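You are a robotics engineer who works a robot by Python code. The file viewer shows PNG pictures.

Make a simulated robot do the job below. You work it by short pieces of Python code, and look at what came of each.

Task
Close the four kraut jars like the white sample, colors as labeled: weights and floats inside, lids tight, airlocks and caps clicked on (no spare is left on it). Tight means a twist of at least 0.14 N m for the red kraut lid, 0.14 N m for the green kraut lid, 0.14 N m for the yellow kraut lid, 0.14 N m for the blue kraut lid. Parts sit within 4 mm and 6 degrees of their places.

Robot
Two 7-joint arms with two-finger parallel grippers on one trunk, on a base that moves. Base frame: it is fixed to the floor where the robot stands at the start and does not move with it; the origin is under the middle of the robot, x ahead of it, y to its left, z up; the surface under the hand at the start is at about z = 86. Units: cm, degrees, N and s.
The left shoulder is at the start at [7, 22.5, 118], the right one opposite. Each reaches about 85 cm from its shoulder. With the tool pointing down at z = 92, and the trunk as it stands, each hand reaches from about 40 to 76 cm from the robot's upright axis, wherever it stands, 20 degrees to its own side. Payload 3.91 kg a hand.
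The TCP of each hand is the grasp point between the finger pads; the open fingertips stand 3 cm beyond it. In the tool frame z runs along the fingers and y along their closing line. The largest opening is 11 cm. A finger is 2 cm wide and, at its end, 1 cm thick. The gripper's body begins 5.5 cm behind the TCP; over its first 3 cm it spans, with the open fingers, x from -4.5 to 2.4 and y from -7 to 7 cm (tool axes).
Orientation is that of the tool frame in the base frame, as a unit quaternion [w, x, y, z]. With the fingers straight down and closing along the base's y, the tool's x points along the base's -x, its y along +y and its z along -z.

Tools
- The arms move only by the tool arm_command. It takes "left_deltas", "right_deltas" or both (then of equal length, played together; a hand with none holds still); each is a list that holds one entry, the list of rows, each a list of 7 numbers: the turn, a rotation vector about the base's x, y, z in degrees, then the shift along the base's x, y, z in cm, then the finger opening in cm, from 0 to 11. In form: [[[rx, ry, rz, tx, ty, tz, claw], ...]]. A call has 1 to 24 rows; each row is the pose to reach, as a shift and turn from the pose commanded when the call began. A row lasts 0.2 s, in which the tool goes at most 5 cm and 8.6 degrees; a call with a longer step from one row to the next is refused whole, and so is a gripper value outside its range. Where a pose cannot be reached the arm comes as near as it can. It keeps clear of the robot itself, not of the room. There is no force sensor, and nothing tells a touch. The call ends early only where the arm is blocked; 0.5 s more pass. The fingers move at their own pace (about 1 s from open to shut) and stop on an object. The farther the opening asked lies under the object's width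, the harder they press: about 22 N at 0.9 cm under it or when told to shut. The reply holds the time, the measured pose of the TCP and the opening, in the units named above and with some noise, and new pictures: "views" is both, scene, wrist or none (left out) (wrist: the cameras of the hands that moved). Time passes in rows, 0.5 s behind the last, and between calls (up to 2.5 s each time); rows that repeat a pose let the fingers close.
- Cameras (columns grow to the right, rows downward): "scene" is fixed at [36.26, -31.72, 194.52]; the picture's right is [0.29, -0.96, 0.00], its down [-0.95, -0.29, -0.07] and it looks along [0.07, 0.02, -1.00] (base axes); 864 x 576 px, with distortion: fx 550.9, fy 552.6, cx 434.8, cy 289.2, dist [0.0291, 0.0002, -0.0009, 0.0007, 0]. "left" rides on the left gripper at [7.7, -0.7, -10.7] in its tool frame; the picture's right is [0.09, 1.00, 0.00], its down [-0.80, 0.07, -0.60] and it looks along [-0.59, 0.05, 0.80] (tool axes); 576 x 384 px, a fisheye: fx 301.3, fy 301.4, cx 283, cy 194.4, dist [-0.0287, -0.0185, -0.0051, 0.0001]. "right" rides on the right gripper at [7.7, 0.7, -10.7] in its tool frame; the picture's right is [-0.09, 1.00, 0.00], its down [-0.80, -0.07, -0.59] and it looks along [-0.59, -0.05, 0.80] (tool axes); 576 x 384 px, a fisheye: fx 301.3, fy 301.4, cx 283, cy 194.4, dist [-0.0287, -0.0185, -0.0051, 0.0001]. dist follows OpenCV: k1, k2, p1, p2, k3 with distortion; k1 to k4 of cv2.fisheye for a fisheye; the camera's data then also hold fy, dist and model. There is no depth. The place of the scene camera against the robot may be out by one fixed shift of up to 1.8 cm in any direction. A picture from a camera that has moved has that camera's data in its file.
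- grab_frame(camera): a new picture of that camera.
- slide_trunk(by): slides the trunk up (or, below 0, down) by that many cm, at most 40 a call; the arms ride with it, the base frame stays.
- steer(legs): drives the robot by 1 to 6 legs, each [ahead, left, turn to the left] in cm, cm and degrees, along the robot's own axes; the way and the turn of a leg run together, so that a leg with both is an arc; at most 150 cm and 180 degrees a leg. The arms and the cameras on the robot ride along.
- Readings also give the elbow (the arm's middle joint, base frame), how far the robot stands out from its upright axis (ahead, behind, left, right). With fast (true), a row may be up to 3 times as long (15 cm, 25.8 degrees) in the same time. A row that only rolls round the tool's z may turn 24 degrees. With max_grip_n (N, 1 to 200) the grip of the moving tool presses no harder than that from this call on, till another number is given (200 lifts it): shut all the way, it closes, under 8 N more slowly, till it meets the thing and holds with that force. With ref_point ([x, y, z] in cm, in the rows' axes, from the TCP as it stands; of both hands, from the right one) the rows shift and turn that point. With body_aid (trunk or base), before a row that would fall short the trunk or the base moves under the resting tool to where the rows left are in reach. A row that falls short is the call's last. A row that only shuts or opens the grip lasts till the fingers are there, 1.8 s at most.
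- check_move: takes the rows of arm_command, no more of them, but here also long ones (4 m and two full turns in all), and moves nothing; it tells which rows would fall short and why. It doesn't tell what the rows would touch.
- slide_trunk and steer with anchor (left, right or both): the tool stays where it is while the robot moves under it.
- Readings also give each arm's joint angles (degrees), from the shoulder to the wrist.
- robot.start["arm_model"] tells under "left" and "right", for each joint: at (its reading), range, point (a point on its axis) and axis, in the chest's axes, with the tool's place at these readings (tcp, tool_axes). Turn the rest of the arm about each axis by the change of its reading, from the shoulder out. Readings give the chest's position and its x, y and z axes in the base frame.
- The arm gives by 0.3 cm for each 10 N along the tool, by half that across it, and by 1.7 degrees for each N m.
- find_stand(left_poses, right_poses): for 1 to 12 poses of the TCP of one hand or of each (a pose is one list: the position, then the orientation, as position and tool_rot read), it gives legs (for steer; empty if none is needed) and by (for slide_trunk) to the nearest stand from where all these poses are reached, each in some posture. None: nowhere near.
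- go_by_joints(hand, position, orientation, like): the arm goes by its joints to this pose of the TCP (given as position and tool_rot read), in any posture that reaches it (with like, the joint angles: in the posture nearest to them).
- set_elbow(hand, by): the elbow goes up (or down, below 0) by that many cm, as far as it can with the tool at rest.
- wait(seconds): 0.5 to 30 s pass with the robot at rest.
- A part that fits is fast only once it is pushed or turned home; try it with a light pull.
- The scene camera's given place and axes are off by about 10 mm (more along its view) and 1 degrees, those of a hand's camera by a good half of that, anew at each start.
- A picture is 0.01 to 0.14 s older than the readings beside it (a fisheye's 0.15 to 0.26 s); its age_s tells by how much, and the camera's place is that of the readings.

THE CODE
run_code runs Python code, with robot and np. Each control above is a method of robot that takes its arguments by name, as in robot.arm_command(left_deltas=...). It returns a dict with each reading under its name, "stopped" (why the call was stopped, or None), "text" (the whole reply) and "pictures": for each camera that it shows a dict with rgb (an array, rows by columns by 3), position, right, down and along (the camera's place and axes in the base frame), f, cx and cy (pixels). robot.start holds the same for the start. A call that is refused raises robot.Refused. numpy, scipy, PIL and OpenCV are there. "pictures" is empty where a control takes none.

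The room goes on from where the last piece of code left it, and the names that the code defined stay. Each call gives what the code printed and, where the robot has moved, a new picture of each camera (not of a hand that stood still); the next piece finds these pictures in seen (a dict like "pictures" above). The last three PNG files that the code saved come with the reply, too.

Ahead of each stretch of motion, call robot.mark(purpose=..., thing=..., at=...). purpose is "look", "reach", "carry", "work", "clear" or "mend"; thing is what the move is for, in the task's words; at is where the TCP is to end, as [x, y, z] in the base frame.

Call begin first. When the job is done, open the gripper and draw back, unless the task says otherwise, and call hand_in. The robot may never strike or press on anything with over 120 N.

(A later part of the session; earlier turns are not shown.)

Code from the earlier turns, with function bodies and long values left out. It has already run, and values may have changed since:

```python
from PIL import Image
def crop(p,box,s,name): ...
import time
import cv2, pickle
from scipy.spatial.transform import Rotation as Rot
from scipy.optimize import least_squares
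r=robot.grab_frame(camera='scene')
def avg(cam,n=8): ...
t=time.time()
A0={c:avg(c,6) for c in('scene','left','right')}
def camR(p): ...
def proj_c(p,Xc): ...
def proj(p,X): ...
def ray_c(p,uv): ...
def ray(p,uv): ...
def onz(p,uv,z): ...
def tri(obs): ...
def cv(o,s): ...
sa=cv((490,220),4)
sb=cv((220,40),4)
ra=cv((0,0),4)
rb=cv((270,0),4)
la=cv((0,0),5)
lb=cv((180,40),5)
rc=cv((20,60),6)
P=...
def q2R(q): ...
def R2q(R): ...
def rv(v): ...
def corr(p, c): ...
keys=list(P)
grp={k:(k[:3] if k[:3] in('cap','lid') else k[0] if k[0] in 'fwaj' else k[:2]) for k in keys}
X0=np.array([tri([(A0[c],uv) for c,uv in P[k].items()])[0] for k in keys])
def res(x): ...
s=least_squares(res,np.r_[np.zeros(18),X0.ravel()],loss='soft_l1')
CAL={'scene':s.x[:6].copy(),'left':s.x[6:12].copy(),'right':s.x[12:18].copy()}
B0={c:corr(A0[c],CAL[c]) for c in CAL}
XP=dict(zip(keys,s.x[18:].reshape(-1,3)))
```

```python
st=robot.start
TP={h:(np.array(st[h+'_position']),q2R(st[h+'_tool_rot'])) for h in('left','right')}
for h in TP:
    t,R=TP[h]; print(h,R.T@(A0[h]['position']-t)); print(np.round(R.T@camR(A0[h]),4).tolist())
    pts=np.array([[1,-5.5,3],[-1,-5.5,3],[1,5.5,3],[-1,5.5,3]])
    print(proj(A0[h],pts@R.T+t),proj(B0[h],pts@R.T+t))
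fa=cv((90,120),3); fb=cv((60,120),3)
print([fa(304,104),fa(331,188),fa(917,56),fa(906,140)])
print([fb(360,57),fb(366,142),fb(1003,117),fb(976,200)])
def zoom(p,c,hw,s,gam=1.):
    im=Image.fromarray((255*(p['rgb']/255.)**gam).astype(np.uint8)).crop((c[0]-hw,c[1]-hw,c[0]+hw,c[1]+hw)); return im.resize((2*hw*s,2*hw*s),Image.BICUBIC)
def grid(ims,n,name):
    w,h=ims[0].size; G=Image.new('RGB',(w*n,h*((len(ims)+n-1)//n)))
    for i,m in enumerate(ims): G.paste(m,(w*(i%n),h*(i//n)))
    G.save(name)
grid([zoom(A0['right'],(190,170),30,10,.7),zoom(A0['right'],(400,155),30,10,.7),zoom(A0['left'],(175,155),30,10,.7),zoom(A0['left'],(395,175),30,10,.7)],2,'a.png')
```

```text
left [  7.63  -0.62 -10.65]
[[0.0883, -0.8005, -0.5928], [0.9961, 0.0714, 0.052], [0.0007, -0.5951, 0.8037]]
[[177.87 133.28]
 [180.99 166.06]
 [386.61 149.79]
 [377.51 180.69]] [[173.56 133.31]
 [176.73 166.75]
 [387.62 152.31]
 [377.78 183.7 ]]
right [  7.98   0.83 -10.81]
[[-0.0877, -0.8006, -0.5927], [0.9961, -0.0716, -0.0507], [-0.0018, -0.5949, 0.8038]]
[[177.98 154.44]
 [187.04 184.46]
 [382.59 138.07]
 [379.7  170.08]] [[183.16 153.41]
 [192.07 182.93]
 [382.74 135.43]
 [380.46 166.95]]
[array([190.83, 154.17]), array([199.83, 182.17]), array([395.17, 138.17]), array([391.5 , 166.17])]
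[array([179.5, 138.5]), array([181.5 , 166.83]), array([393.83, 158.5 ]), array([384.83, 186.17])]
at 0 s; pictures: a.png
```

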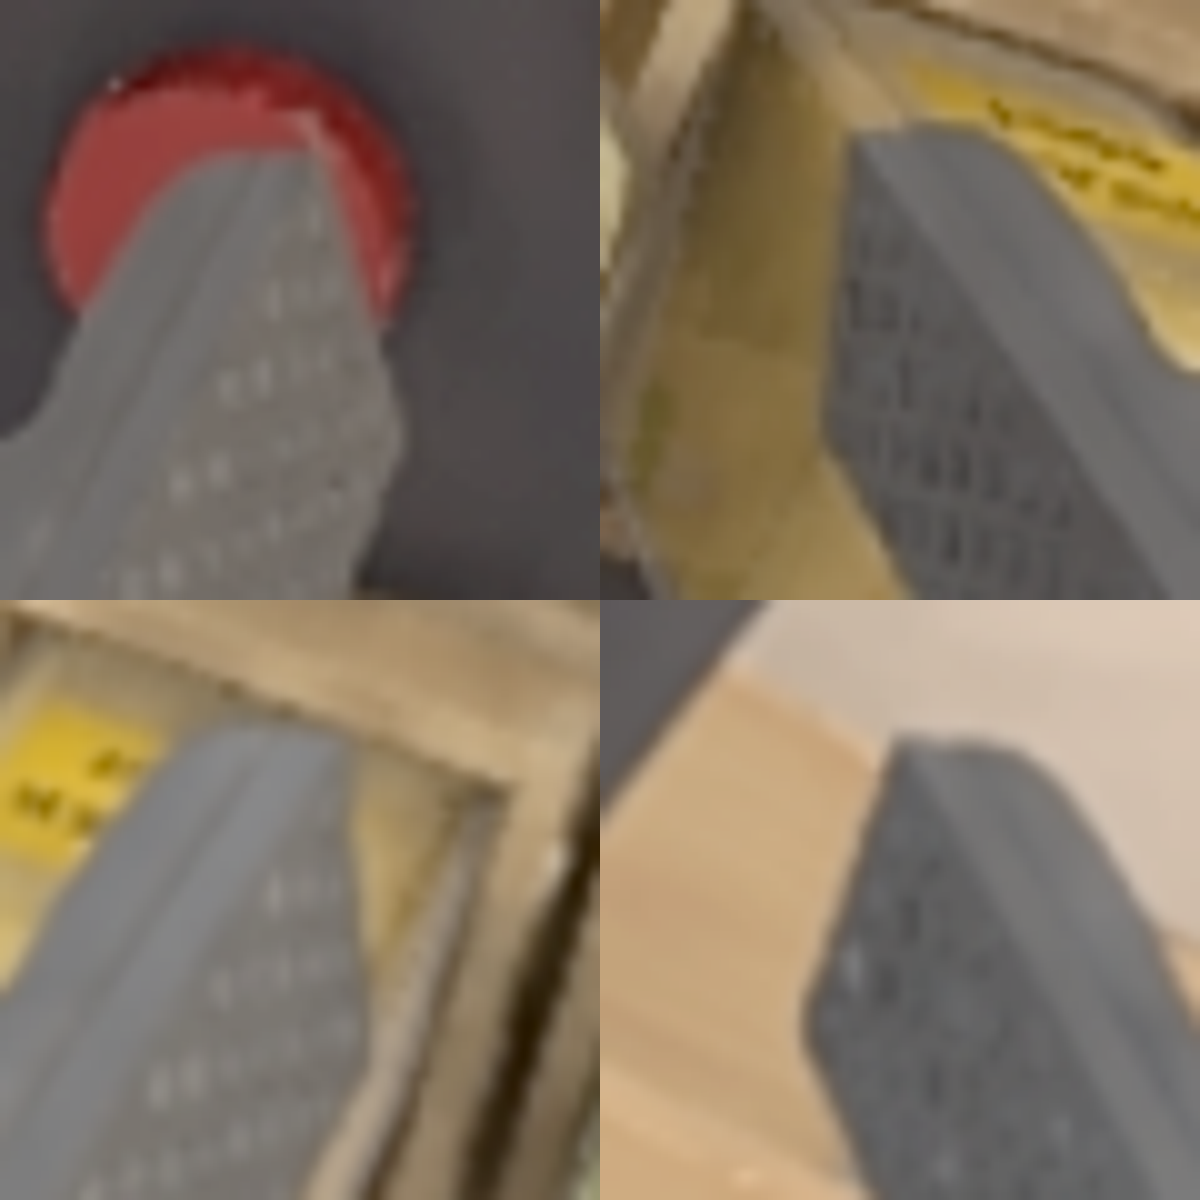

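```python
# nominal mounts (tool <- camera)
def orth(M):
    u,s,vt=np.linalg.svd(M); return u@vt
MR={'left':orth(np.array([[0.088,-0.8005,-0.5928],[0.9961,0.0715,0.0514],[0.0,-0.595,0.8037]])),
    'right':orth(np.array([[-0.088,-0.8005,-0.5928],[0.9961,-0.0715,-0.0514],[0.0,-0.595,0.8037]]))}
MT={'left':np.array([7.7,-.7,-10.7]),'right':np.array([7.7,.7,-10.7])}
def toolpose(p,h):
    R=camR(p)@MR[h].T; return p['position']-R@MT[h],R
for h in MR:
    t,R=toolpose(A0[h],h); print(h,t,np.round(Rot.from_matrix(R@q2R([0,0,1,0]).T).as_rotvec(degrees=True),3))
FING={'right':np.array([(190.7,154.3),(199.9,182.5),(394.5,137.7),(391.5,167.7)]),'left':np.array([(179.8,137.8),(181.6,169.5),(393.8,158.0),(384.5,187.0)])}
SCR={'right':np.array([fa(135,450),fa(335,452),fa(922,410),fa(1123,378)]),'left':np.array([fb(146,444),fb(384,486),fb(1034,520),fb(1225,506)])}
def toolcam(h,c):
    p={k:A0[h][k] for k in('f','fy','cx','cy','dist','model')}; p['position']=MT[h]; p['right'],p['down'],p['along']=MR[h].T
    return corr(p,c)
def fres(C,g):
    out=[]; w,xs,zs,y1,y2,zt=g
    for h in('left','right'):
        p=toolcam(h,C[h])
        out+=list(((proj(p,[[w,-5.5,zt],[-w,-5.5,zt],[w,5.5,zt],[-w,5.5,zt]])-FING[h])/.5).ravel())
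        out+=list(((proj(p,[[xs,-y2,zs],[xs,-y1,zs],[xs,y1,zs],[xs,y2,zs]])-SCR[h])/.4).ravel())
    out+=[(zt-3)/.15,(xs-2.3)/1.,(w-1)/.1]
    return out
def res2(x):
    C={'scene':x[:6],'left':x[6:12],'right':x[12:18]}
    return np.r_[res(x[:-6]),fres(C,x[-6:])]
s=least_squares(res2,np.r_[s.x,[1,2.3,-6,3,5,3]],loss='soft_l1')
print(s.x[:18].reshape(3,6), np.sqrt(np.mean(s.fun**2)),s.x[-6:]); print(s.fun[-35:])
cov=np.linalg.inv(s.jac.T@s.jac); sd=np.sqrt(np.diag(cov)); print(sd[:18].reshape(3,6),sd[-6:],sd[18:30])
CAL={'scene':s.x[:6].copy(),'left':s.x[6:12].copy(),'right':s.x[12:18].copy()}; GF=s.x[-6:].copy()
B0={c:corr(A0[c],CAL[c]) for c in CAL}
XP=dict(zip(keys,s.x[18:-6].reshape(-1,3)))
for k in keys: print(k,XP[k],[np.round(proj(B0[c],XP[k])[0]-uv,1) for c,uv in P[k].items()])
```

```text
left [ 30.3   -5.95 119.6 ] [0.11 0.11 0.02]
right [ 32.71 -39.13 116.78] [0.07 0.12 0.02]
[[ 0.39  0.38  0.6  -0.14  0.39 -0.24]
 [-0.16 -0.34  0.53 -0.07  0.03 -0.71]
 [-0.54  0.06 -0.36  0.39 -0.35  0.46]] 0.7638118026817513 [ 0.94  2.5  -6.46  2.38  4.35  2.97]
[-1.    0.95  0.89  0.5   0.1   0.13 -0.48  0.52 -0.07  0.4  -0.01 -0.28 -0.05 -0.86  0.25  0.16  1.96 -0.38 -0.24 -0.09  0.34 -1.12  0.61 -1.73  0.39  0.63
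 -0.59  0.14 -0.7  -0.27  0.21  0.16 -0.2   0.2  -0.64]
[[0.39 0.51 0.25 0.31 0.22 0.09]
 [0.03 0.1  0.12 0.18 0.08 0.06]
 [0.02 0.1  0.12 0.2  0.1  0.07]] [0.01 0.12 0.17 0.05 0.1  0.14] [0.17 0.1  0.23 0.15 0.17 0.23 0.11 0.07 0.22 0.11 0.11 0.22]
capY [ 50.2  -45.64  86.88] [array([-0.1, -0.2]), array([-0.1, -0.1])]
capR [ 45.94 -66.66  86.87] [array([-0.3, -0.1]), array([-0.3, -0.1]), array([-0. ,  0.3])]
capG [ 25.6  -40.66  86.88] [array([-0., -0.]), array([0.1, 0. ])]
lidY [ 22.32 -54.02  87.91] [array([-0.1, -0.3]), array([-0.2, -0.2]), array([0. , 0.1])]
lidB [ 33.3  -46.16  87.91] [array([-0. ,  0.1]), array([ 0. , -0.2])]
lidR [ 46.53 -57.62  87.91] [array([-0. ,  0.1]), array([0.1, 0.1])]
lidG [ 64.54 -20.65  87.91] [array([0. , 0.4]), array([-0.2,  0.1]), array([0.5, 0.2])]
f1 [ 42.99 -47.39  90.04] [array([0.2, 0.3]), array([0.8, 1.4]), array([-0.5, -0.5])]
f2 [ 42.17 -76.09  90.07] [array([ 0.1, -0.4]), array([-0.1, -0.4])]
f3 [ 30.77 -23.14  90.05] [array([-0.6,  0.1]), array([-0.1, -0.2]), array([-0.1,  0.7])]
f4 [39.84 -0.78 90.08] [array([-0.3, -0.8]), array([-0.4, -0.3]), array([-0.1, -0.1])]
w1 [ 17.58 -65.61  87.37] [array([ 0.3, -0.1]), array([ 0.2, -0.2])]
w2 [ 35.9  -14.07  87.36] [array([ 0.2, -0.3]), array([ 0.2, -0. ]), array([-0.1, -0.2])]
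w3 [43.51  5.24 87.36] [array([0.7, 0.2]), array([0. , 0.1]), array([0.5, 0. ])]
w4 [70.   -9.24 87.36] [array([0.2, 0.3]), array([0.2, 0.3])]
scap [ 34.45 -65.65 106.1 ] [array([0.1, 0.7]), array([0.3, 0.2])]
aY [ 49.51 -79.44  94.16] [array([-0. ,  0.1]), array([0. , 0.1])]
aR [ 52.14 -72.4   94.17] [array([0.1, 0.1]), array([ 0.2, -0. ])]
jB [ 42.58 -34.64 100.07] [array([0.3, 0.1]), array([0.3, 0.6]), array([-0. , -1.1])]
jG [ 49.98 -12.85 100.09] [array([-0.1, -0.2]), array([-0.1, -0.2])]
jR [ 53.65  -1.95 100.08] [array([-0.2, -0.1]), array([-0.2, -0.1])]
tc1 [40.97 12.35 85.68] [array([-0.1,  0.3]), array([-0.3,  0.5]), array([ 0.1, -0. ])]
rk1 [ 55.73 -54.02  87.64] [array([-0.3, -0.4]), array([-0.1,  0.3]), array([-0.9, -1.3])]
rk2 [ 61.48 -56.37  87.66] [array([ 0., -0.]), array([-0.1, -0.2]), array([0.3, 0.1])]
at 0 s; pictures: none, as the robot has not moved
```

```python
from PIL import ImageDraw
from scipy.ndimage import map_coordinates, gaussian_filter
ZT=85.7
def vview(p,X,half,N=420,gam=.75):
    # upright virtual pinhole view on point X, half-width in cm at X
    X=np.array(X,float); a=X-p['position']; D=np.linalg.norm(a); a/=D
    dn=-np.array([0,0,1.])+a*a[2]
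    if np.linalg.norm(dn)<.05: dn=p['down']-a*(a@p['down'])
    dn/=np.linalg.norm(dn); rt=np.cross(dn,a); f=N/2/half*D
    v=dict(position=p['position'],right=rt,down=dn,along=a,f=f,fy=f,cx=N/2-.5,cy=N/2-.5,dist=np.zeros(5),model='radial')
    u,w=np.meshgrid(np.arange(N),np.arange(N)); d=a+((u.ravel()-v['cx'])/f)[:,None]*rt+((w.ravel()-v['cy'])/f)[:,None]*dn
    uv=proj(p,p['position']+d).astype(np.float32).reshape(N,N,2)
    im=cv2.remap(p['rgb'],uv[...,0],uv[...,1],cv2.INTER_CUBIC)
    v['rgb']=(255*(im/255.)**gam).astype(np.uint8); return v
def circ(c,r,n=60,R=np.eye(3)):
    a=np.arange(n)*2*np.pi/n; return np.array(c)+(np.c_[r*np.cos(a),r*np.sin(a),0*a])@R.T
def vimg(v,pts=(),col=(0,255,255),label=None):
    im=Image.fromarray(v['rgb']); d=ImageDraw.Draw(im)
    for Q in pts:
        if len(Q)==0: continue
        for u,w in proj(v,Q): d.rectangle((u-.5,w-.5,u+.5,w+.5),fill=col)
    if label: d.text((4,4),label,fill=(255,255,0))
    return im
def ruler(v,xy,z0,z1):
    im=Image.fromarray(v['rgb']); d=ImageDraw.Draw(im)
    return im
ims=[]
for c,k,half,z in [('right','lidB',4,87),('left','lidB',4,87),('right','capY',3,86.5),('right','w2',3,86.5),('left','w3',3,86.5),('left','w4',3,86.5),('right','f1',3.5,88),('right','f4',3.5,88),('left','f1',3.5,88)]:
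    ims.append(vimg(vview(B0[c],[*XP[k][:2],z],half),label=c+' '+k))
grid(ims,3,'a.png')
ims=[]
for c,k,half,z in [('right','scap',8,100),('right','aR',6,91),('left','jR',5,99),('right','jB',5,99)]:
    ims.append(vimg(vview(B0[c],[*XP[k][:2],z],half,600),label=c+' '+k))
grid(ims,2,'b.png')
```

```text
at 0 s; pictures: a.png, b.png
```

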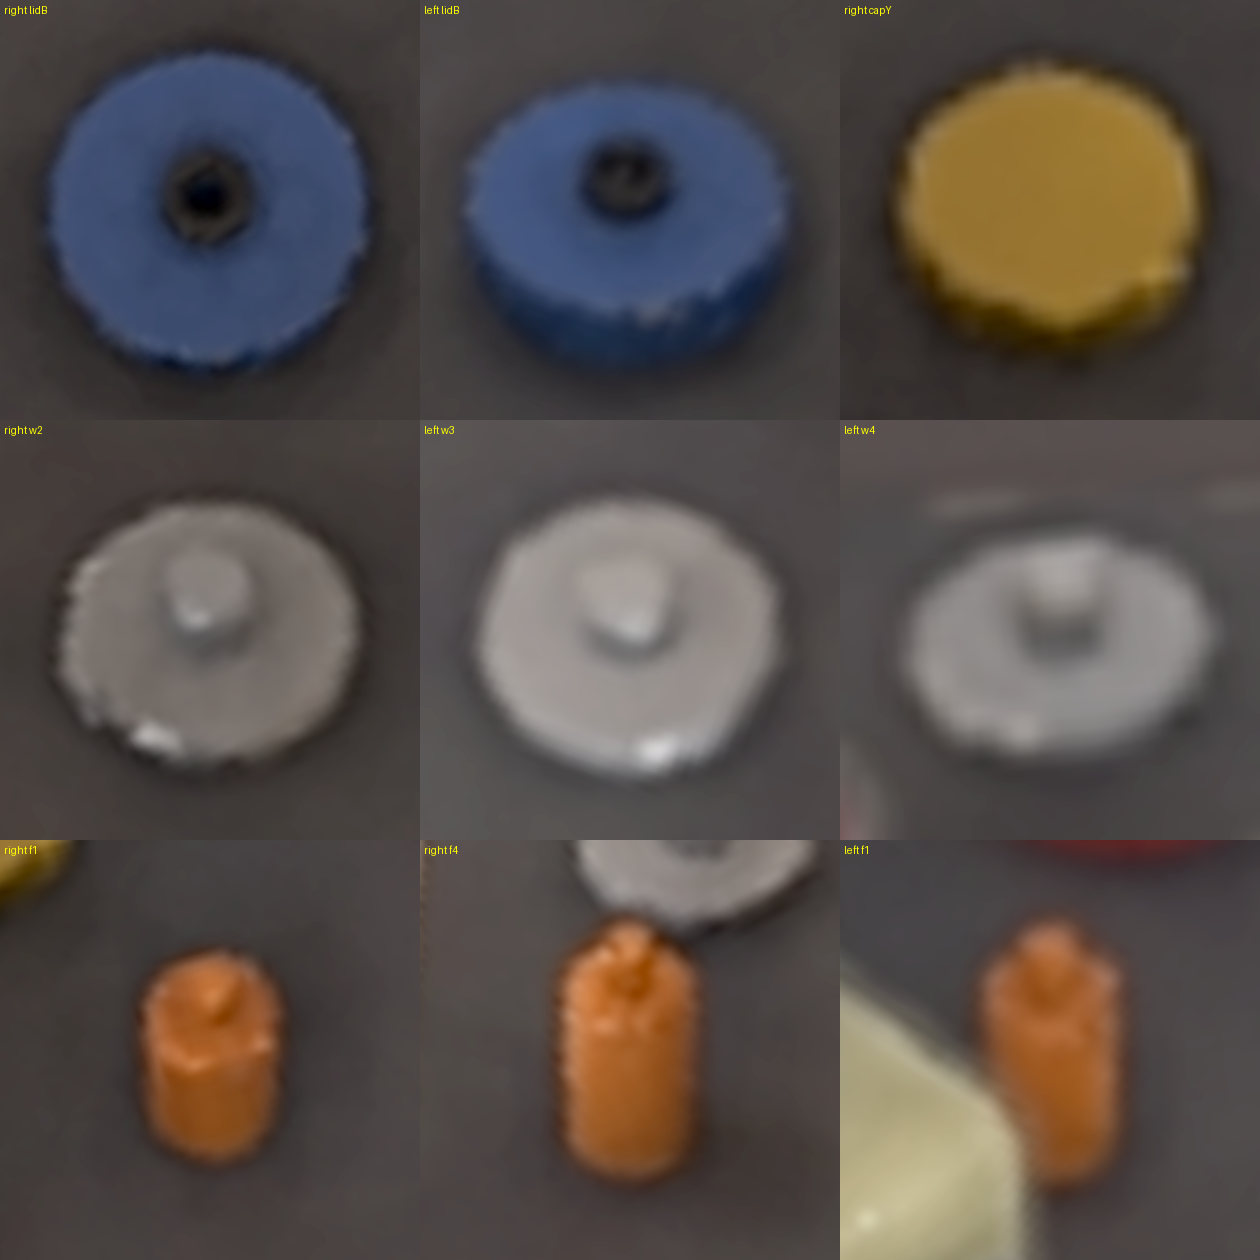

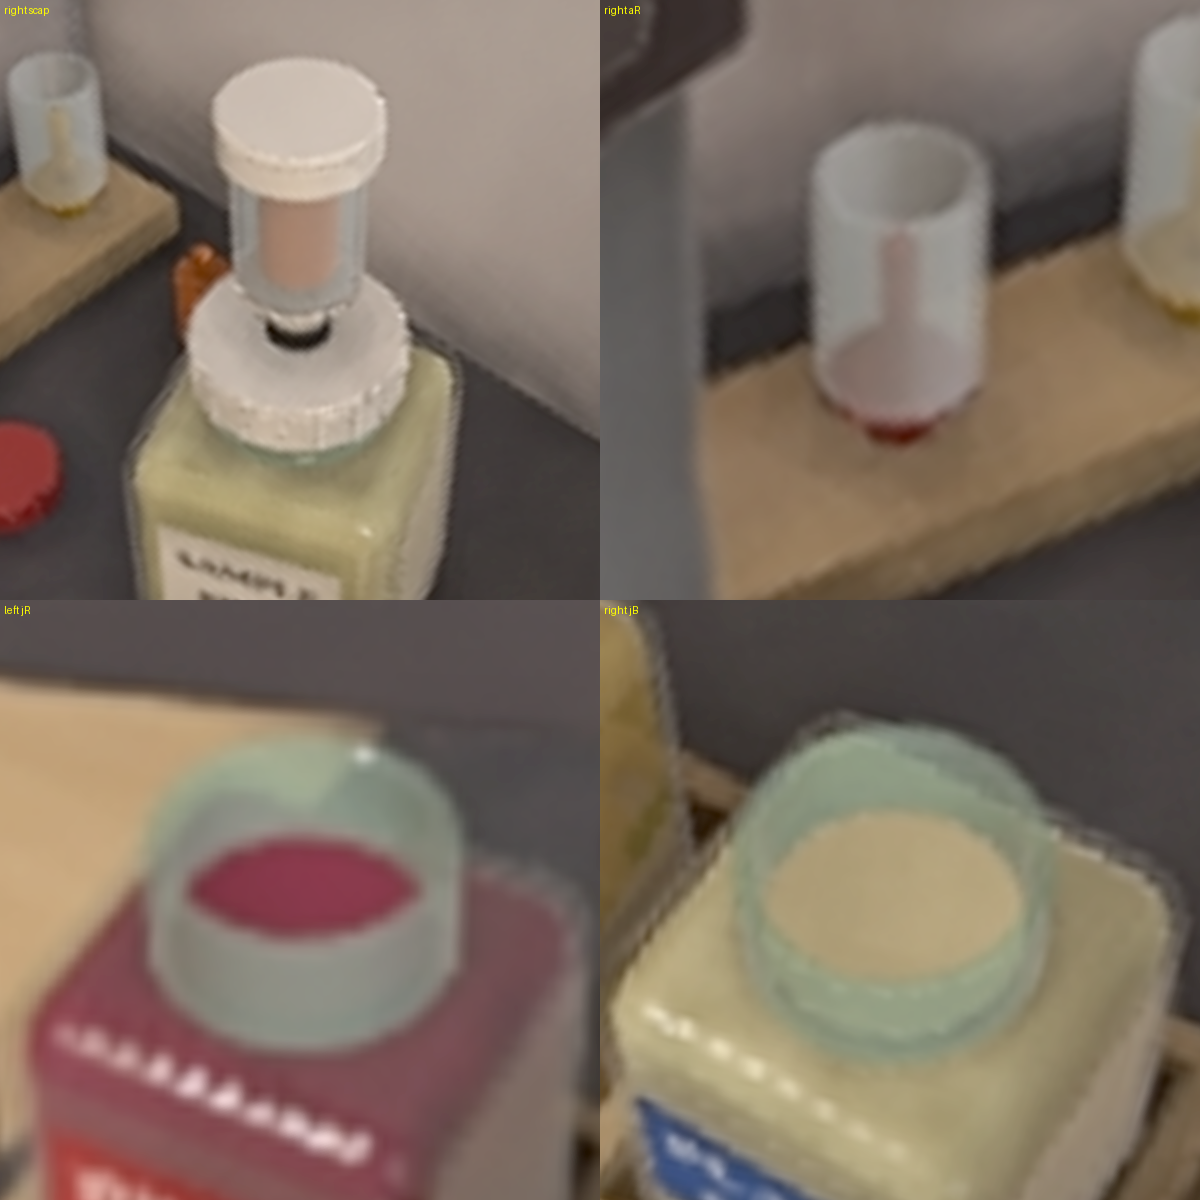

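```python
crop(A0['scene'],(40,0,420,260),3.3,'a.png')
crop(A0['left'],(270,120,576,384),4,'b.png')
crop(A0['scene'],(0,240,560,576),2.4,'c.png')
tc={'fl':sb(12,782),'bl':sb(660,32),'br':sa(957,430),'fr':sa(320,1232)}
TC={k:onz(B0['scene'],v,ZT) for k,v in tc.items()}; print(TC)
d=TC['fl']-TC['fr']; print(np.degrees(np.arctan2(d[0],d[1])),np.linalg.norm(d)); d=TC['bl']-TC['fl']; print(np.degrees(np.arctan2(d[1],d[0])),np.linalg.norm(d))
print('capB',onz(B0['scene'],sb(659,171),86.85),'jY',onz(B0['scene'],sb(728,862),100.1),'aG',onz(B0['scene'],sa(456,148),94.17),'aB',onz(B0['scene'],sa(589,252),94.17))
```

```text
{'fl': array([41.03, 12.35, 85.7 ]), 'bl': array([86.74, -6.53, 85.7 ]), 'br': array([ 53.39, -87.59,  85.7 ]), 'fr': array([  7.71, -68.68,  85.7 ])}
22.351597855935793 87.60955231673854
-22.442718611961933 49.45981716424826
capB [79.49 -8.88 86.85] jY [ 46.26 -23.72 100.1 ] aG [ 57.6  -58.35  94.17] aB [ 54.85 -65.4   94.17]
at 0 s; pictures: a.png, b.png, c.png
```

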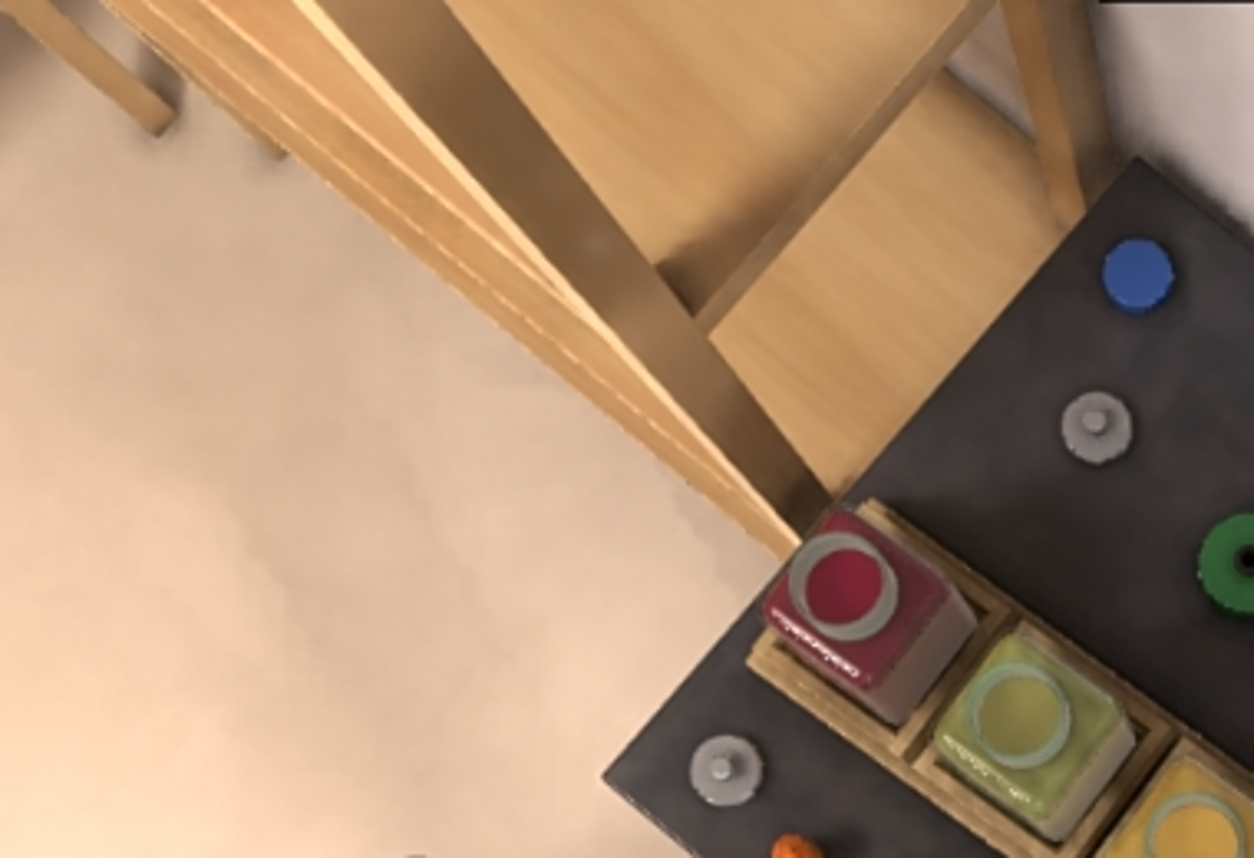

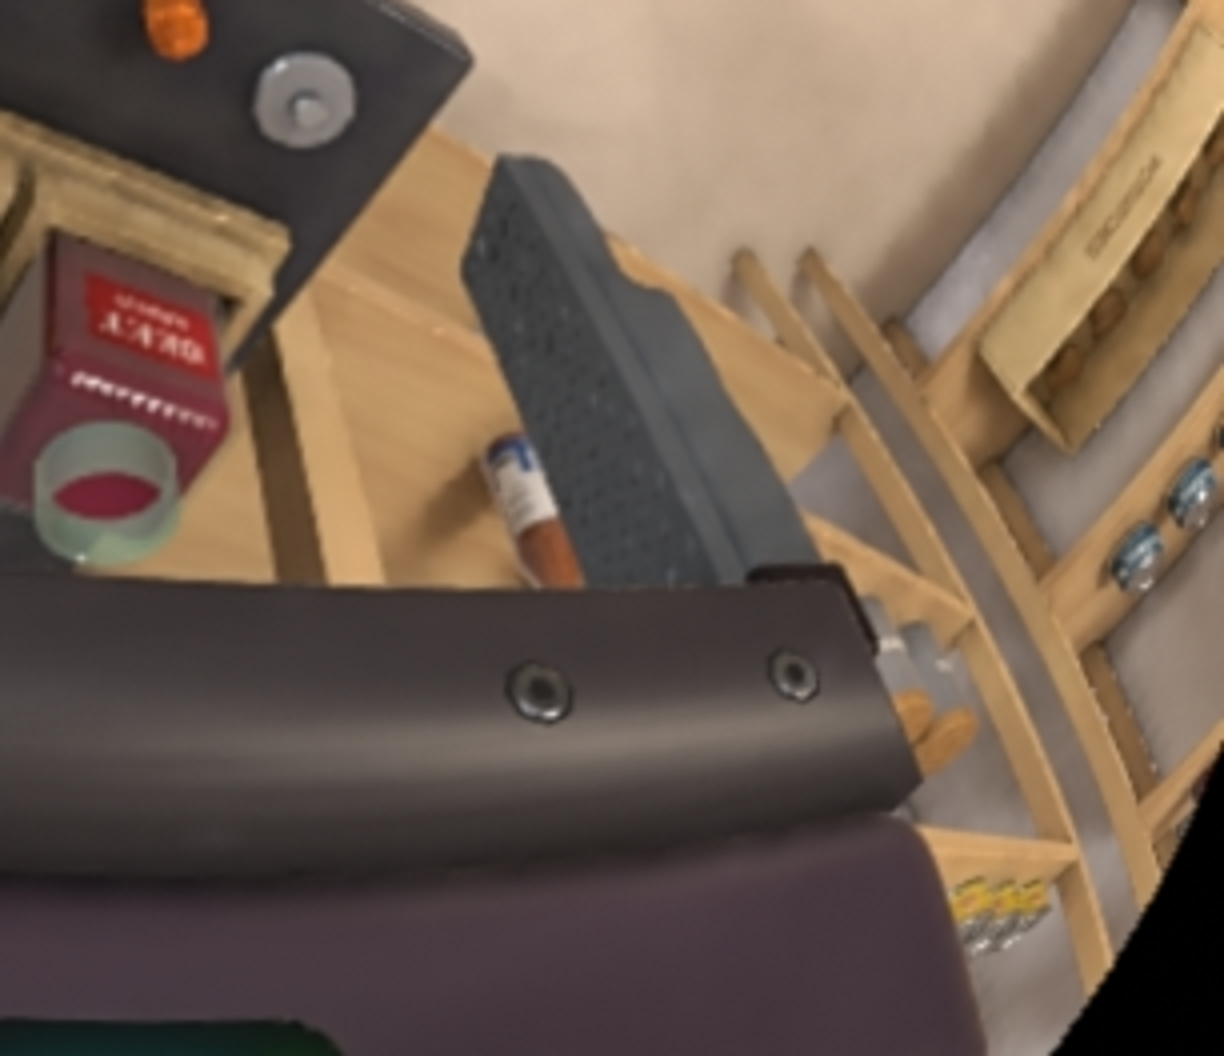

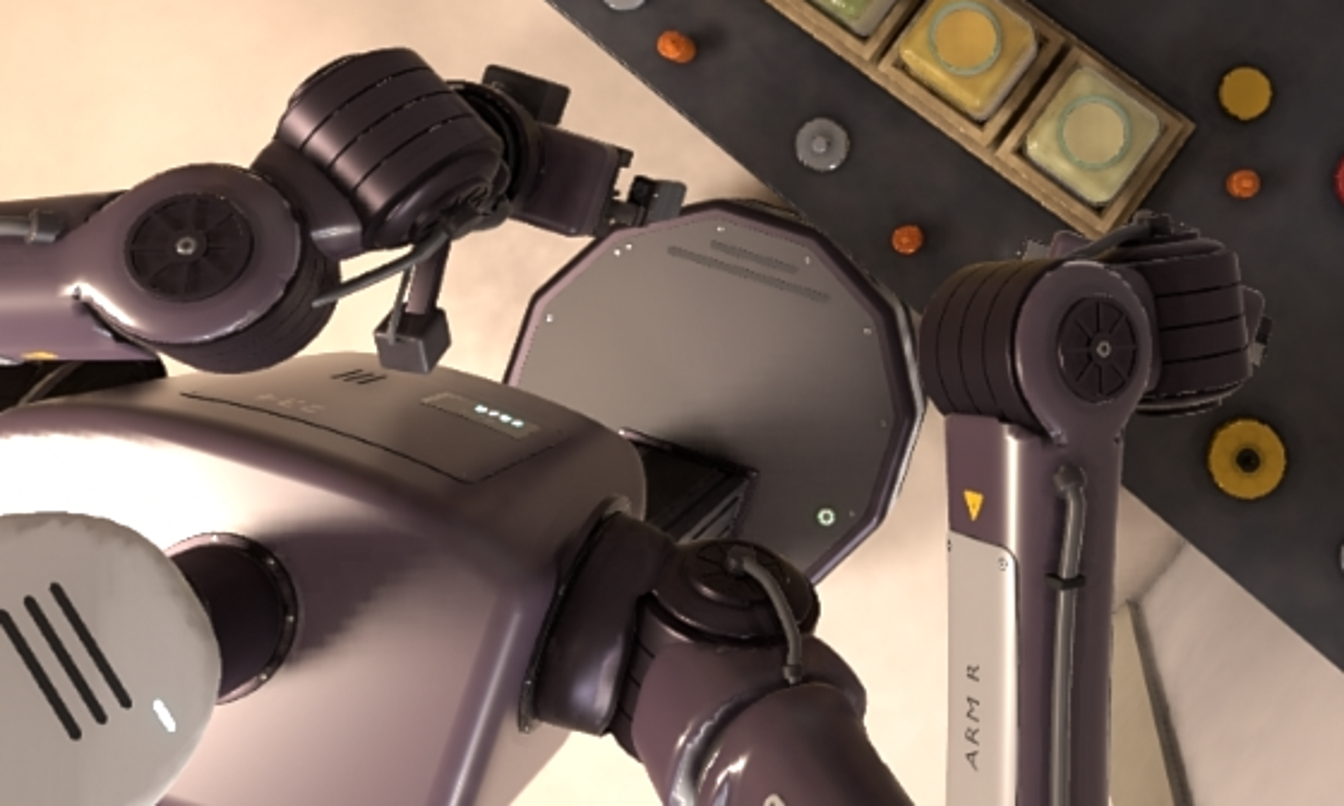

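```python
s1=cv((40,0),3.3); l1=cv((270,120),4)
def vline(obs):
    A=[];b=[]
    for p,uv in obs:
        d=ray(p,uv)[0]; n=np.array([-d[1],d[0]]); n/=np.linalg.norm(n); A.append(n); b.append(n@p['position'][:2])
    return np.linalg.lstsq(np.array(A),np.array(b),rcond=None)[0]
print('post corner',vline([(B0['scene'],s1(320,0)),(B0['scene'],s1(600,315)),(B0['left'],l1(274,325)),(B0['left'],l1(328,585))]))
print('post rear',vline([(B0['scene'],s1(445,0)),(B0['scene'],s1(832,497)),(B0['left'],l1(240,372)),(B0['left'],l1(277,583))]))
print('base centre', [onz(B0['scene'],cv((0,240),2.4)(715,400),z) for z in (20,30,40)])
AM=robot.start['arm_model']
def fk(h,q):
    m=AM[h]; R=np.eye(3); t=np.zeros(3); pts=[];axs=[]
    for i in range(7):
        p=np.array(m['point'][i]);a=np.array(m['axis'][i]); pts.append(R@p+t); axs.append(R@a)
        Ri=Rot.from_rotvec(a/np.linalg.norm(a)*np.radians(q[i]-m['at'][i])).as_matrix()
        t=t+R@(p-Ri@p); R=R@Ri
    return R@np.array(m['tcp'])+t,R@np.array(m['tool_axes']).T,np.array(pts),np.array(axs)
print(np.array(AM['right']['tool_axes']))
for h in AM:
    q=np.zeros(7); t,R,pts,axs=fk(h,q); print(h,t,'\n',R,'\n',np.c_[pts,axs])
```

```text
post corner [59.86  8.26]
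post rear [62.84  6.99]
base centre [array([ 0.36,  0.1 , 20.  ]), array([ 2.41, -1.76, 30.  ]), array([ 4.46, -3.61, 40.  ])]
[[-1. -0. -0.]
 [-0.  1. -0.]
 [ 0. -0. -1.]]
left [  6.95  22.53 -85.18] 
 [[-1.  0.  0.]
 [ 0.  1. -0.]
 [-0. -0. -1.]] 
 [[  6.87  15.6   -0.18   0.    -1.     0.  ]
 [  6.87  22.6   -0.18   1.     0.     0.  ]
 [  6.88  22.59  -9.18  -0.     0.     1.  ]
 [  8.9   22.57 -30.18   0.    -1.     0.  ]
 [  6.93  22.55 -58.69   1.     0.     0.  ]
 [  6.94  22.54 -66.18   0.    -1.     0.  ]
 [  6.94  22.54 -71.68  -0.     0.     1.  ]]
right [  6.96 -22.46 -85.15] 
 [[-1.  0.  0.]
 [ 0.  1. -0.]
 [-0. -0. -1.]] 
 [[  6.87 -15.4   -0.15   0.    -1.     0.  ]
 [  6.87 -22.4   -0.15  -1.     0.    -0.  ]
 [  6.88 -22.41  -9.15   0.    -0.    -1.  ]
 [  8.9  -22.43 -30.15  -0.    -1.     0.  ]
 [  6.93 -22.45 -58.65  -1.     0.    -0.  ]
 [  6.94 -22.45 -66.15  -0.    -1.     0.  ]
 [  6.94 -22.45 -71.65   0.    -0.    -1.  ]]
at 0 s; pictures: none, as the robot has not moved
```

```python
XP['capB']=np.array([79.49,-8.88,86.85]);XP['jY']=np.array([46.26,-23.72,100.1]);XP['aG']=np.array([57.6,-58.35,94.17]);XP['aB']=np.array([54.85,-65.4,94.17])
RD=np.diag([-1.,1,-1])
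def Rz(a): return rv([0,0,a])
def tool(yaw,tilt=0): return Rz(yaw)@rv([0,-tilt,0])@RD   # tilt>0: fingers lean away from the camera side (outward)
Z0={h:fk(h,np.zeros(7)) for h in AM}
def rod(a,th):
    K=np.array([[0,-a[2],a[1]],[a[2],0,-a[0]],[-a[1],a[0],0]]); return np.eye(3)+np.sin(th)*K+(1-np.cos(th))*K@K
def fk2(h,q):
    t0,R0,P0,AX=Z0[h]; R=np.eye(3); t=np.zeros(3); pts=np.zeros((7,3));axs=np.zeros((7,3))
    for i in range(7):
        pts[i]=R@P0[i]+t; axs[i]=R@AX[i]; Ri=rod(AX[i],np.radians(q[i])); t=t+R@(P0[i]-Ri@P0[i]); R=R@Ri
    return R@t0+t,R@R0,pts,axs
LIM=np.array(AM['right']['range'])
def ik(h,p,R,q0,it=60,center=.0,ig7=False):
    q=np.array(q0,float); mid=LIM.mean(1); hw=(LIM[:,1]-LIM[:,0])/2
    for k in range(it):
        t,Rc,pts,axs=fk2(h,q)
        e=np.r_[p-t,20*Rot.from_matrix(R@Rc.T).as_rotvec()]
        J=np.r_[np.cross(axs,t-pts).T,20*axs.T]
        Ji=J.T@np.linalg.inv(J@J.T+.5*np.eye(6))
        dq=np.degrees(Ji@e)
        if center and k<it-8:
            g=-((q-mid)/hw)**5*center
            if ig7: g[6]=0
            n=np.linalg.svd(J)[2][-1]; dq+=n*(n@g)
        m=np.abs(dq).max()
        if m>12: dq*=12/m
        q=q+dq; 
        if ig7: q[:6]=np.clip(q[:6],LIM[:6,0],LIM[:6,1])
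        else: q=np.clip(q,LIM[:,0],LIM[:,1])
    return q,np.linalg.norm(e),pts
def inchest(p,R,stand):
    x,y,hd,z=stand; M=Rz(hd); return M.T@(np.array(p)-[x,y,z]),M.T@R
q0=robot.start['right_joint angles']
def survey(stand,items):
    for k,z,tilt in items:
        p,R=inchest([*XP[k][:2],z],tool(-22,tilt),stand)
        q,e,pts=ik('right',p,R,q0,70,15,True)
        mg=np.minimum(q-LIM[:,0],LIM[:,1]-q)[:6].min()
        print(f'{k:5s} z{z:.0f} t{tilt} err {e:.1f} margin {mg:.0f}',np.round(q),np.round(Rz(stand[2])@pts[3]+[stand[0],stand[1],stand[3]]))
items=[(k,89,0) for k in('w1','w2','w3','w4','lidR','lidG','lidY','lidB','capG','capB','capR')]+[('f2',93,0),('f3',93,0),('aY',95,0),('aY',95,20),('aG',95,0),('jR',102,0),('jR',115,0),('jB',102,0),('jB',115,0)]
for stand in [(0,0,0,118.2),(5,-2,0,124)]:
    print(stand); survey(stand,items)
```

```text
(0, 0, 0, 118.2)
w1    z89 t0 err 0.0 margin 23 [ 28. 124. -74.  97. -46.  25. 100.] [  0. -48. 132.]
w2    z89 t0 err 0.1 margin 0 [-57. 147.  48. 128. -56.   8. 199.] [ 29. -37. 131.]
w3    z89 t0 err 20.9 margin 0 [-66. 147.  66. 101. -63.  13. 207.] [ 31. -37. 128.]
w4    z89 t0 err 29.9 margin 0 [-66. 147.  38.  56. -47.  41. 177.] [ 31. -38. 127.]
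lidR  z89 t0 err 0.0 margin 18 [-48. 128.   3.  73. -45.  37. 129.] [ 22. -46. 129.]
lidG  z89 t0 err 15.9 margin 0 [-66. 147.  39.  62. -54.  37. 163.] [ 31. -38. 127.]
lidY  z89 t0 err 0.0 margin 22 [ 31. 125. -66. 118. -52.  14. 117.] [ -1. -48. 132.]
lidB  z89 t0 err 0.0 margin 27 [ -2. 117. -25. 117. -55.  13. 137.] [  9. -49. 131.]
capG  z89 t0 err 0.0 margin 8 [ 21. 120. -46. 136. -56.   5. 142.] [  3. -49. 131.]
capB  z89 t0 err 41.5 margin 0 [-66. 147.  21.  44. -23.  53. 194.] [ 31. -38. 127.]
capR  z89 t0 err 0.0 margin 7 [-59. 131.  -8.  55. -26.  53. 133.] [ 24. -45. 126.]
f2    z93 t0 err 2.0 margin 0 [-66. 125. -18.  32.   0.  70. 146.] [ 23. -47. 123.]
f3    z93 t0 err 0.0 margin 1 [-32. 129.  28. 143. -58.  11. 188.] [ 19. -45. 134.]
aY    z95 t0 err 19.3 margin 0 [-66. 123.  -8.  14.  10.  76. 156.] [ 23. -47. 123.]
aY    z95 t20 err 8.8 margin 0 [-66. 122.  -0.  22.   0.  59. 143.] [ 22. -48. 123.]
aG    z95 t0 err 0.0 margin 1 [-65. 146.  -8.  45. -15.  65. 155.] [ 30. -39. 127.]
jR    z102 t0 err 16.6 margin 0 [-60. 147.  64.  83. -73.  31. 184.] [ 30. -37. 130.]
jR    z115 t0 err 18.7 margin 0 [-44. 147.  58.  78. -75.  51. 178.] [ 26. -37. 136.]
jB    z102 t0 err 0.0 margin 14 [-20. 133.  17. 114. -64.  32. 157.] [ 16. -44. 137.]
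jB    z115 t0 err 0.0 margin 3 [ -9. 144.  17. 104. -73.  52. 147.] [ 12. -39. 142.]
(5, -2, 0, 124)
w1    z89 t0 err 0.0 margin 23 [ 29. 124. -88. 101. -33.  20. 101.] [  5. -50. 137.]
w2    z89 t0 err 3.9 margin 0 [-66. 147.  49. 131. -54.  -5. 206.] [ 36. -39. 133.]
w3    z89 t0 err 24.9 margin 0 [-66. 147.  63. 108. -58.   5. 216.] [ 36. -39. 134.]
w4    z89 t0 err 28.0 margin 0 [-66. 147.  44.  65. -48.  30. 178.] [ 36. -40. 133.]
lidR  z89 t0 err 0.0 margin 21 [-45. 119.   1.  84. -43.  25. 129.] [ 24. -51. 133.]
lidG  z89 t0 err 14.3 margin 0 [-66. 147.  42.  73. -50.  26. 169.] [ 36. -40. 133.]
lidY  z89 t0 err 0.0 margin 22 [ 31. 125. -80. 122. -39.   5. 115.] [  4. -50. 137.]
lidB  z89 t0 err 0.0 margin 21 [  7. 111. -42. 123. -51.   1. 136.] [ 12. -53. 133.]
capG  z89 t0 err 0.0 margin 4 [ 25. 116. -65. 140. -48. -10. 138.] [  8. -52. 135.]
capB  z89 t0 err 38.7 margin 0 [-66. 147.  31.  51. -34.  42. 185.] [ 36. -40. 133.]
capR  z89 t0 err 0.0 margin 11 [-55. 122.  -4.  67. -33.  38. 125.] [ 26. -50. 131.]
f2    z93 t0 err 0.0 margin 8 [-58. 122. -17.  51. -19.  54. 127.] [ 26. -50. 130.]
f3    z93 t0 err 3.3 margin 0 [-48. 132.  30. 144. -53.  -5. 195.] [ 28. -46. 137.]
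aY    z95 t0 err 17.0 margin 0 [-66. 123.  -4.  18.   0.  74. 145.] [ 27. -50. 129.]
aY    z95 t20 err 0.0 margin 7 [-59. 117.  -7.  46. -10.  43. 130.] [ 24. -51. 129.]
aG    z95 t0 err 0.0 margin 6 [-60. 138.   5.  61. -37.  47. 137.] [ 32. -45. 133.]
jR    z102 t0 err 15.2 margin 0 [-66. 147.  67.  94. -70.  22. 194.] [ 36. -39. 134.]
jR    z115 t0 err 15.2 margin 0 [-49. 147.  67.  90. -74.  40. 190.] [ 32. -39. 141.]
jB    z102 t0 err 0.0 margin 18 [-19. 126.  13. 126. -61.  21. 164.] [ 20. -48. 140.]
jB    z115 t0 err 0.0 margin 11 [ -2. 136.  14. 122. -69.  43. 159.] [ 15. -45. 146.]
at 0 s; pictures: none, as the robot has not moved
```

```python
def survey(h,stand,items,q0):
    for k,z,tilt in items:
        p,R=inchest([*XP[k][:2],z],tool(-22,tilt),stand)
        q,e,pts=ik(h,p,R,q0,70,15,True)
        mg=np.minimum(q-LIM[:,0],LIM[:,1]-q)[:6].min()
        print(f'{k:5s} z{z:.0f} t{tilt} err {e:.1f} margin {mg:.0f}',np.round(q),np.round(Rz(stand[2])@pts[3]+[stand[0],stand[1],stand[3]]))
for stand in [(0,0,0,118.2),(5,-2,0,124)]:
    print(stand); survey('right',stand,items,[50,30,40,80,0,-30,0])
print('left'); survey('left',(0,0,0,118.2),[('w3',89,0),('w2',89,0),('f4',93,0),('f3',93,0),('jR',102,0),('jG',102,0),('jR',115,0),('jG',115,0),('jY',115,0)],robot.start['left_joint angles'])
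```

```text
(0, 0, 0, 118.2)
w1    z89 t0 err 3.3 margin 0 [   6.   21.   75.  100.   -1. -115.  -54.] [ 10. -35.  91.]
w2    z89 t0 err 6.2 margin 0 [  -1.    6.  -20.  131.    9. -115.   35.] [  8. -25.  88.]
w3    z89 t0 err 3.0 margin 0 [  23.  -10.  -41.   97.   15. -115.   50.] [ 20. -16.  92.]
w4    z89 t0 err 0.0 margin 12 [ 67. -11.  -4.  26.  -2. -93.  35.] [ 35. -17. 108.]
lidR  z89 t0 err 0.0 margin 1 [  29.   23.   37.   78.   -3. -114.  -18.] [ 22. -35.  95.]
lidG  z89 t0 err 0.0 margin 6 [  46.    0.   -8.   62.   18. -109.   10.] [ 30. -22.  99.]
lidY  z89 t0 err 5.7 margin 0 [   2.    6.   63.  121.    2. -115.  -43.] [  9. -27.  88.]
lidB  z89 t0 err 5.7 margin 0 [   3.    6.   40.  120.    5. -115.  -22.] [ 10. -27.  89.]
capG  z89 t0 err 6.1 margin 0 [ -14.   -1.   38.  138.   13. -115.  -26.] [  1. -23.  89.]
capB  z89 t0 err 7.4 margin 1 [ 80. -11.  -2.   3.   0. -79.  32.] [ 36. -17. 112.]
capR  z89 t0 err 0.0 margin 9 [  38.   34.   41.   56.  -16. -106.  -14.] [ 23. -40. 100.]
f2    z93 t0 err 0.0 margin 18 [ 56.  54.  32.  24. -29. -97.  -9.] [ 22. -47. 110.]
f3    z93 t0 err 10.4 margin 0 [  -8.    7.   -2.  144.    9. -115.   18.] [  5. -26.  88.]
aY    z95 t0 err 6.6 margin 1 [ 79.  57.  10.   3.  -1. -85. -30.] [ 23. -47. 113.]
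aY    z95 t20 err 0.0 margin 13 [ 69.  52.  29.  15.   0. -76. -37.] [ 24. -47. 113.]
aG    z95 t0 err 0.0 margin 8 [  56.   30.   22.   46.   -9. -107.   -6.] [ 29. -38. 105.]
jR    z102 t0 err 8.9 margin 0 [  46.  -13.  -23.   86.   11. -115.   38.] [ 29. -15.  99.]
jR    z115 t0 err 15.3 margin 0 [  66.  -16.  -17.   79.   11. -115.   38.] [ 34. -13. 108.]
jB    z102 t0 err 18.0 margin 0 [  30.   11.   15.  120.    2. -115.    2.] [ 23. -29.  94.]
jB    z115 t0 err 31.5 margin 0 [  62.   18.    8.  117.    1. -115.    3.] [ 33. -32. 107.]
(5, -2, 0, 124)
w1    z89 t0 err 0.0 margin 0 [   2.   11.   83.  103.   -2. -115.  -59.] [ 13. -32.  95.]
w2    z89 t0 err 0.1 margin 0 [ -13.   14.  -28.  133.   14. -115.   40.] [  7. -31.  95.]
w3    z89 t0 err 0.0 margin 1 [  15.   -7.  -49.   98.   17. -114.   55.] [ 21. -19.  96.]
w4    z89 t0 err 0.0 margin 11 [ 49. -12. -13.  45.  19. -96.  20.] [ 35. -18. 106.]
lidR  z89 t0 err 0.0 margin 4 [  18.   15.   43.   88.   -4. -111.  -19.] [ 22. -34.  97.]
lidG  z89 t0 err 0.0 margin 8 [  33.    0.  -10.   73.   20. -107.   12.] [ 30. -24. 100.]
lidY  z89 t0 err 0.6 margin 0 [  -4.   -6.   69.  123.    4. -115.  -50.] [ 10. -23.  94.]
lidB  z89 t0 err 0.8 margin 0 [ -12.   -0.   38.  125.   16. -115.  -30.] [  7. -26.  94.]
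capG  z89 t0 err 0.0 margin 2 [ -34.   -2.   29.  140.   38. -113.  -39.] [ -3. -24.  98.]
capB  z89 t0 err 4.5 margin 10 [ 68. -13.  -5.  15.   0. -81.  35.] [ 41. -17. 118.]
capR  z89 t0 err 0.0 margin 10 [  25.   26.   50.   69.  -16. -105.  -17.] [ 24. -39. 101.]
f2    z93 t0 err 0.0 margin 13 [  34.   44.   54.   47.  -33. -102.  -10.] [ 24. -46. 107.]
f3    z93 t0 err 3.0 margin 0 [ -30.   16.  -10.  144.   19. -115.   22.] [ -1. -33.  98.]
aY    z95 t0 err 1.7 margin 14 [ 60.  53.  25.  16.   1. -88. -34.] [ 28. -49. 120.]
aY    z95 t20 err 0.0 margin 35 [ 40.  49.  50.  37. -41. -79.  -2.] [ 25. -48. 111.]
aG    z95 t0 err 0.0 margin 5 [  38.   24.   30.   65.   -5. -110.  -11.] [ 30. -38. 104.]
jR    z102 t0 err 7.4 margin 0 [  33.  -11.  -30.   96.   12. -115.   44.] [ 29. -18. 100.]
jR    z115 t0 err 16.0 margin 0 [  52.  -16.  -24.   94.   12. -115.   43.] [ 36. -15. 108.]
jB    z102 t0 err 14.3 margin 0 [  12.    7.   16.  131.    4. -115.    2.] [ 20. -29.  95.]
jB    z115 t0 err 38.2 margin 0 [  55.   16.   10.  138.    1. -115.    3.] [ 36. -33. 109.]
left
w3    z89 t0 err 0.0 margin 17 [ 107.   19. -115.  103.  -67.   11. -209.] [ 35.  31. 126.]
w2    z89 t0 err 0.0 margin 8 [ 106.  -15. -110.   87.  -67.   17. -189.] [ 34.  13. 125.]
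f4    z93 t0 err 0.0 margin 19 [ 115.    9. -113.  106.  -65.   18. -196.] [ 34.  26. 130.]
f3    z93 t0 err 7.1 margin 0 [ 113.  -23. -105.   75.  -69.   26. -184.] [ 32.   9. 128.]
jR    z102 t0 err 0.0 margin 14 [ 122.   -3. -122.   70.  -70.   41. -221.] [ 33.  19. 133.]
jG    z102 t0 err 0.0 margin 2 [ 123.  -21. -123.   59.  -67.   49. -211.] [ 31.  10. 132.]
jR    z115 t0 err 0.0 margin 11 [ 140.  -12. -136.   62.  -66.   68. -224.] [ 27.  15. 139.]
jG    z115 t0 err 1.1 margin 0 [ 143.  -23. -137.   58.  -46.   76. -199.] [ 24.  10. 139.]
jY    z115 t0 err 11.5 margin 0 [ 143.  -23. -141.   48.  -10.   82. -161.] [ 24.  10. 139.]
at 0 s; pictures: none, as the robot has not moved
```

```python
CMD={h:toolpose(A0[h],h) for h in('left','right')}
def row(h,p,R,op):
    t0,R0=CMD[h]; return [*map(float,Rot.from_matrix(R@R0.T).as_rotvec(degrees=True)),*map(float,np.array(p)-t0),float(op)]
def chk(h,poses,op=5):
    r=robot.check_move(**{h+'_deltas':[[row(h,p,R,op) for p,R in poses]]}); return r
for k,z in [('w1',89),('w2',89),('w3',89),('w4',89),('jB',102),('jY',102),('jG',102),('jR',102),('jR',115),('aG',95),('aY',95)]:
    r=chk('right',[([*XP[k][:2],max(z,112)],tool(-22)),([*XP[k][:2],z],tool(-22))]); print(k,z,{a:b for a,b in r.items() if a not in('text','pictures','stopped')})
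for k,z in [('w2',89),('w3',89),('jG',102),('jR',102),('jR',115)]:
    r=chk('left',[([*XP[k][:2],max(z,112)],tool(0)),([*XP[k][:2],z],tool(0))]); print('L',k,z,{a:b for a,b in r.items() if a not in('text','pictures','stopped')})
ps=[[*map(float,XP[k][:2]),z,*R2q(tool(-22))] for k,z in [('w1',89),('w2',89),('w3',89),('w4',89),('jB',102),('jR',102),('jR',115),('jB',115),('aY',95),('lidR',89)]]
r=robot.find_stand(right_poses=ps); print(r['text'])
r=robot.find_stand(right_poses=ps[:8]); print(r['text'])
```

```text
w1 89 {'every row is in reach': ''}
w2 89 {'right hand would fall short': 'row 1, 2 (row 1: joint 5, 7 at its end (1 is at the shoulder); short by 7.3 cm and 6.0 degrees; another posture of the arm reaches the last pose; with body_aid the robot looks for a place from which the rows are in reach)'}
w3 89 {'right hand would fall short': 'row 1, 2 (row 1: the arm would meet the other arm; short by 22.4 cm and 11.0 degrees; another posture of the arm reaches the last pose; with body_aid the robot looks for a place from which the rows are in reach)'}
w4 89 {'right hand would fall short': 'row 1, 2 (row 1: joint 2, 5 at its end (1 is at the shoulder); short by 27.1 cm and 12.0 degrees; another posture of the arm reaches the last pose; with body_aid the robot looks for a place from which the rows are in reach)'}
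jB 102 {'every row is in reach': ''}
jY 102 {'every row is in reach': ''}
jG 102 {'right hand would fall short': 'row 1, 2 (row 1: joint 2, 5 at its end (1 is at the shoulder); short by 6.9 cm and 5.0 degrees; another posture of the arm reaches the last pose; with body_aid the robot looks for a place from which the rows are in reach)'}
jR 102 {'right hand would fall short': 'row 1, 2 (row 1: joint 2, 5 at its end (1 is at the shoulder); short by 18.4 cm and 9.0 degrees; another posture of the arm reaches the last pose; with body_aid the robot looks for a place from which the rows are in reach)'}
jR 115 {'right hand would fall short': 'row 1, 2 (row 1: joint 2, 5 at its end (1 is at the shoulder); short by 19.8 cm and 10.0 degrees; another posture of the arm reaches the last pose; with body_aid the robot looks for a place from which the rows are in reach)'}
aG 95 {'right hand would fall short': 'row 1, 2 (row 1: joint 2, 5 at its end (1 is at the shoulder); short by 7.4 cm and 5.0 degrees; another posture of the arm reaches the last pose; with body_aid the robot looks for a place from which the rows are in reach)'}
aY 95 {'right hand would fall short': 'row 1, 2 (row 1: joint 1 at its end (1 is at the shoulder); short by 6.6 cm and 3.0 degrees; no clear posture reaches the last pose from here; it does with the base 7.1 cm ahead and -7.1 to the left; with body_aid the robot looks for a place from which the rows are in reach)'}
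L w2 89 {'every row is in reach': ''}
L w3 89 {'every row is in reach': ''}
L jG 102 {'left hand would fall short': "row 1, 2 (row 1: the arm would meet the robot's body; short by 6.1 cm and 0.0 degrees; another posture of the arm reaches the last pose; with body_aid the robot looks for a place from which the rows are in reach)"}
L jR 102 {'every row is in reach': ''}
L jR 115 {'every row is in reach': ''}
legs: [[-7.5, -22.5, 0.0], [0.0, 0.0, 60.0]]
by: 0.0
legs: [[7.5, 0.0, 0.0], [0.0, 0.0, 30.0]]
by: 20.0
at 0 s; pictures: scene
```

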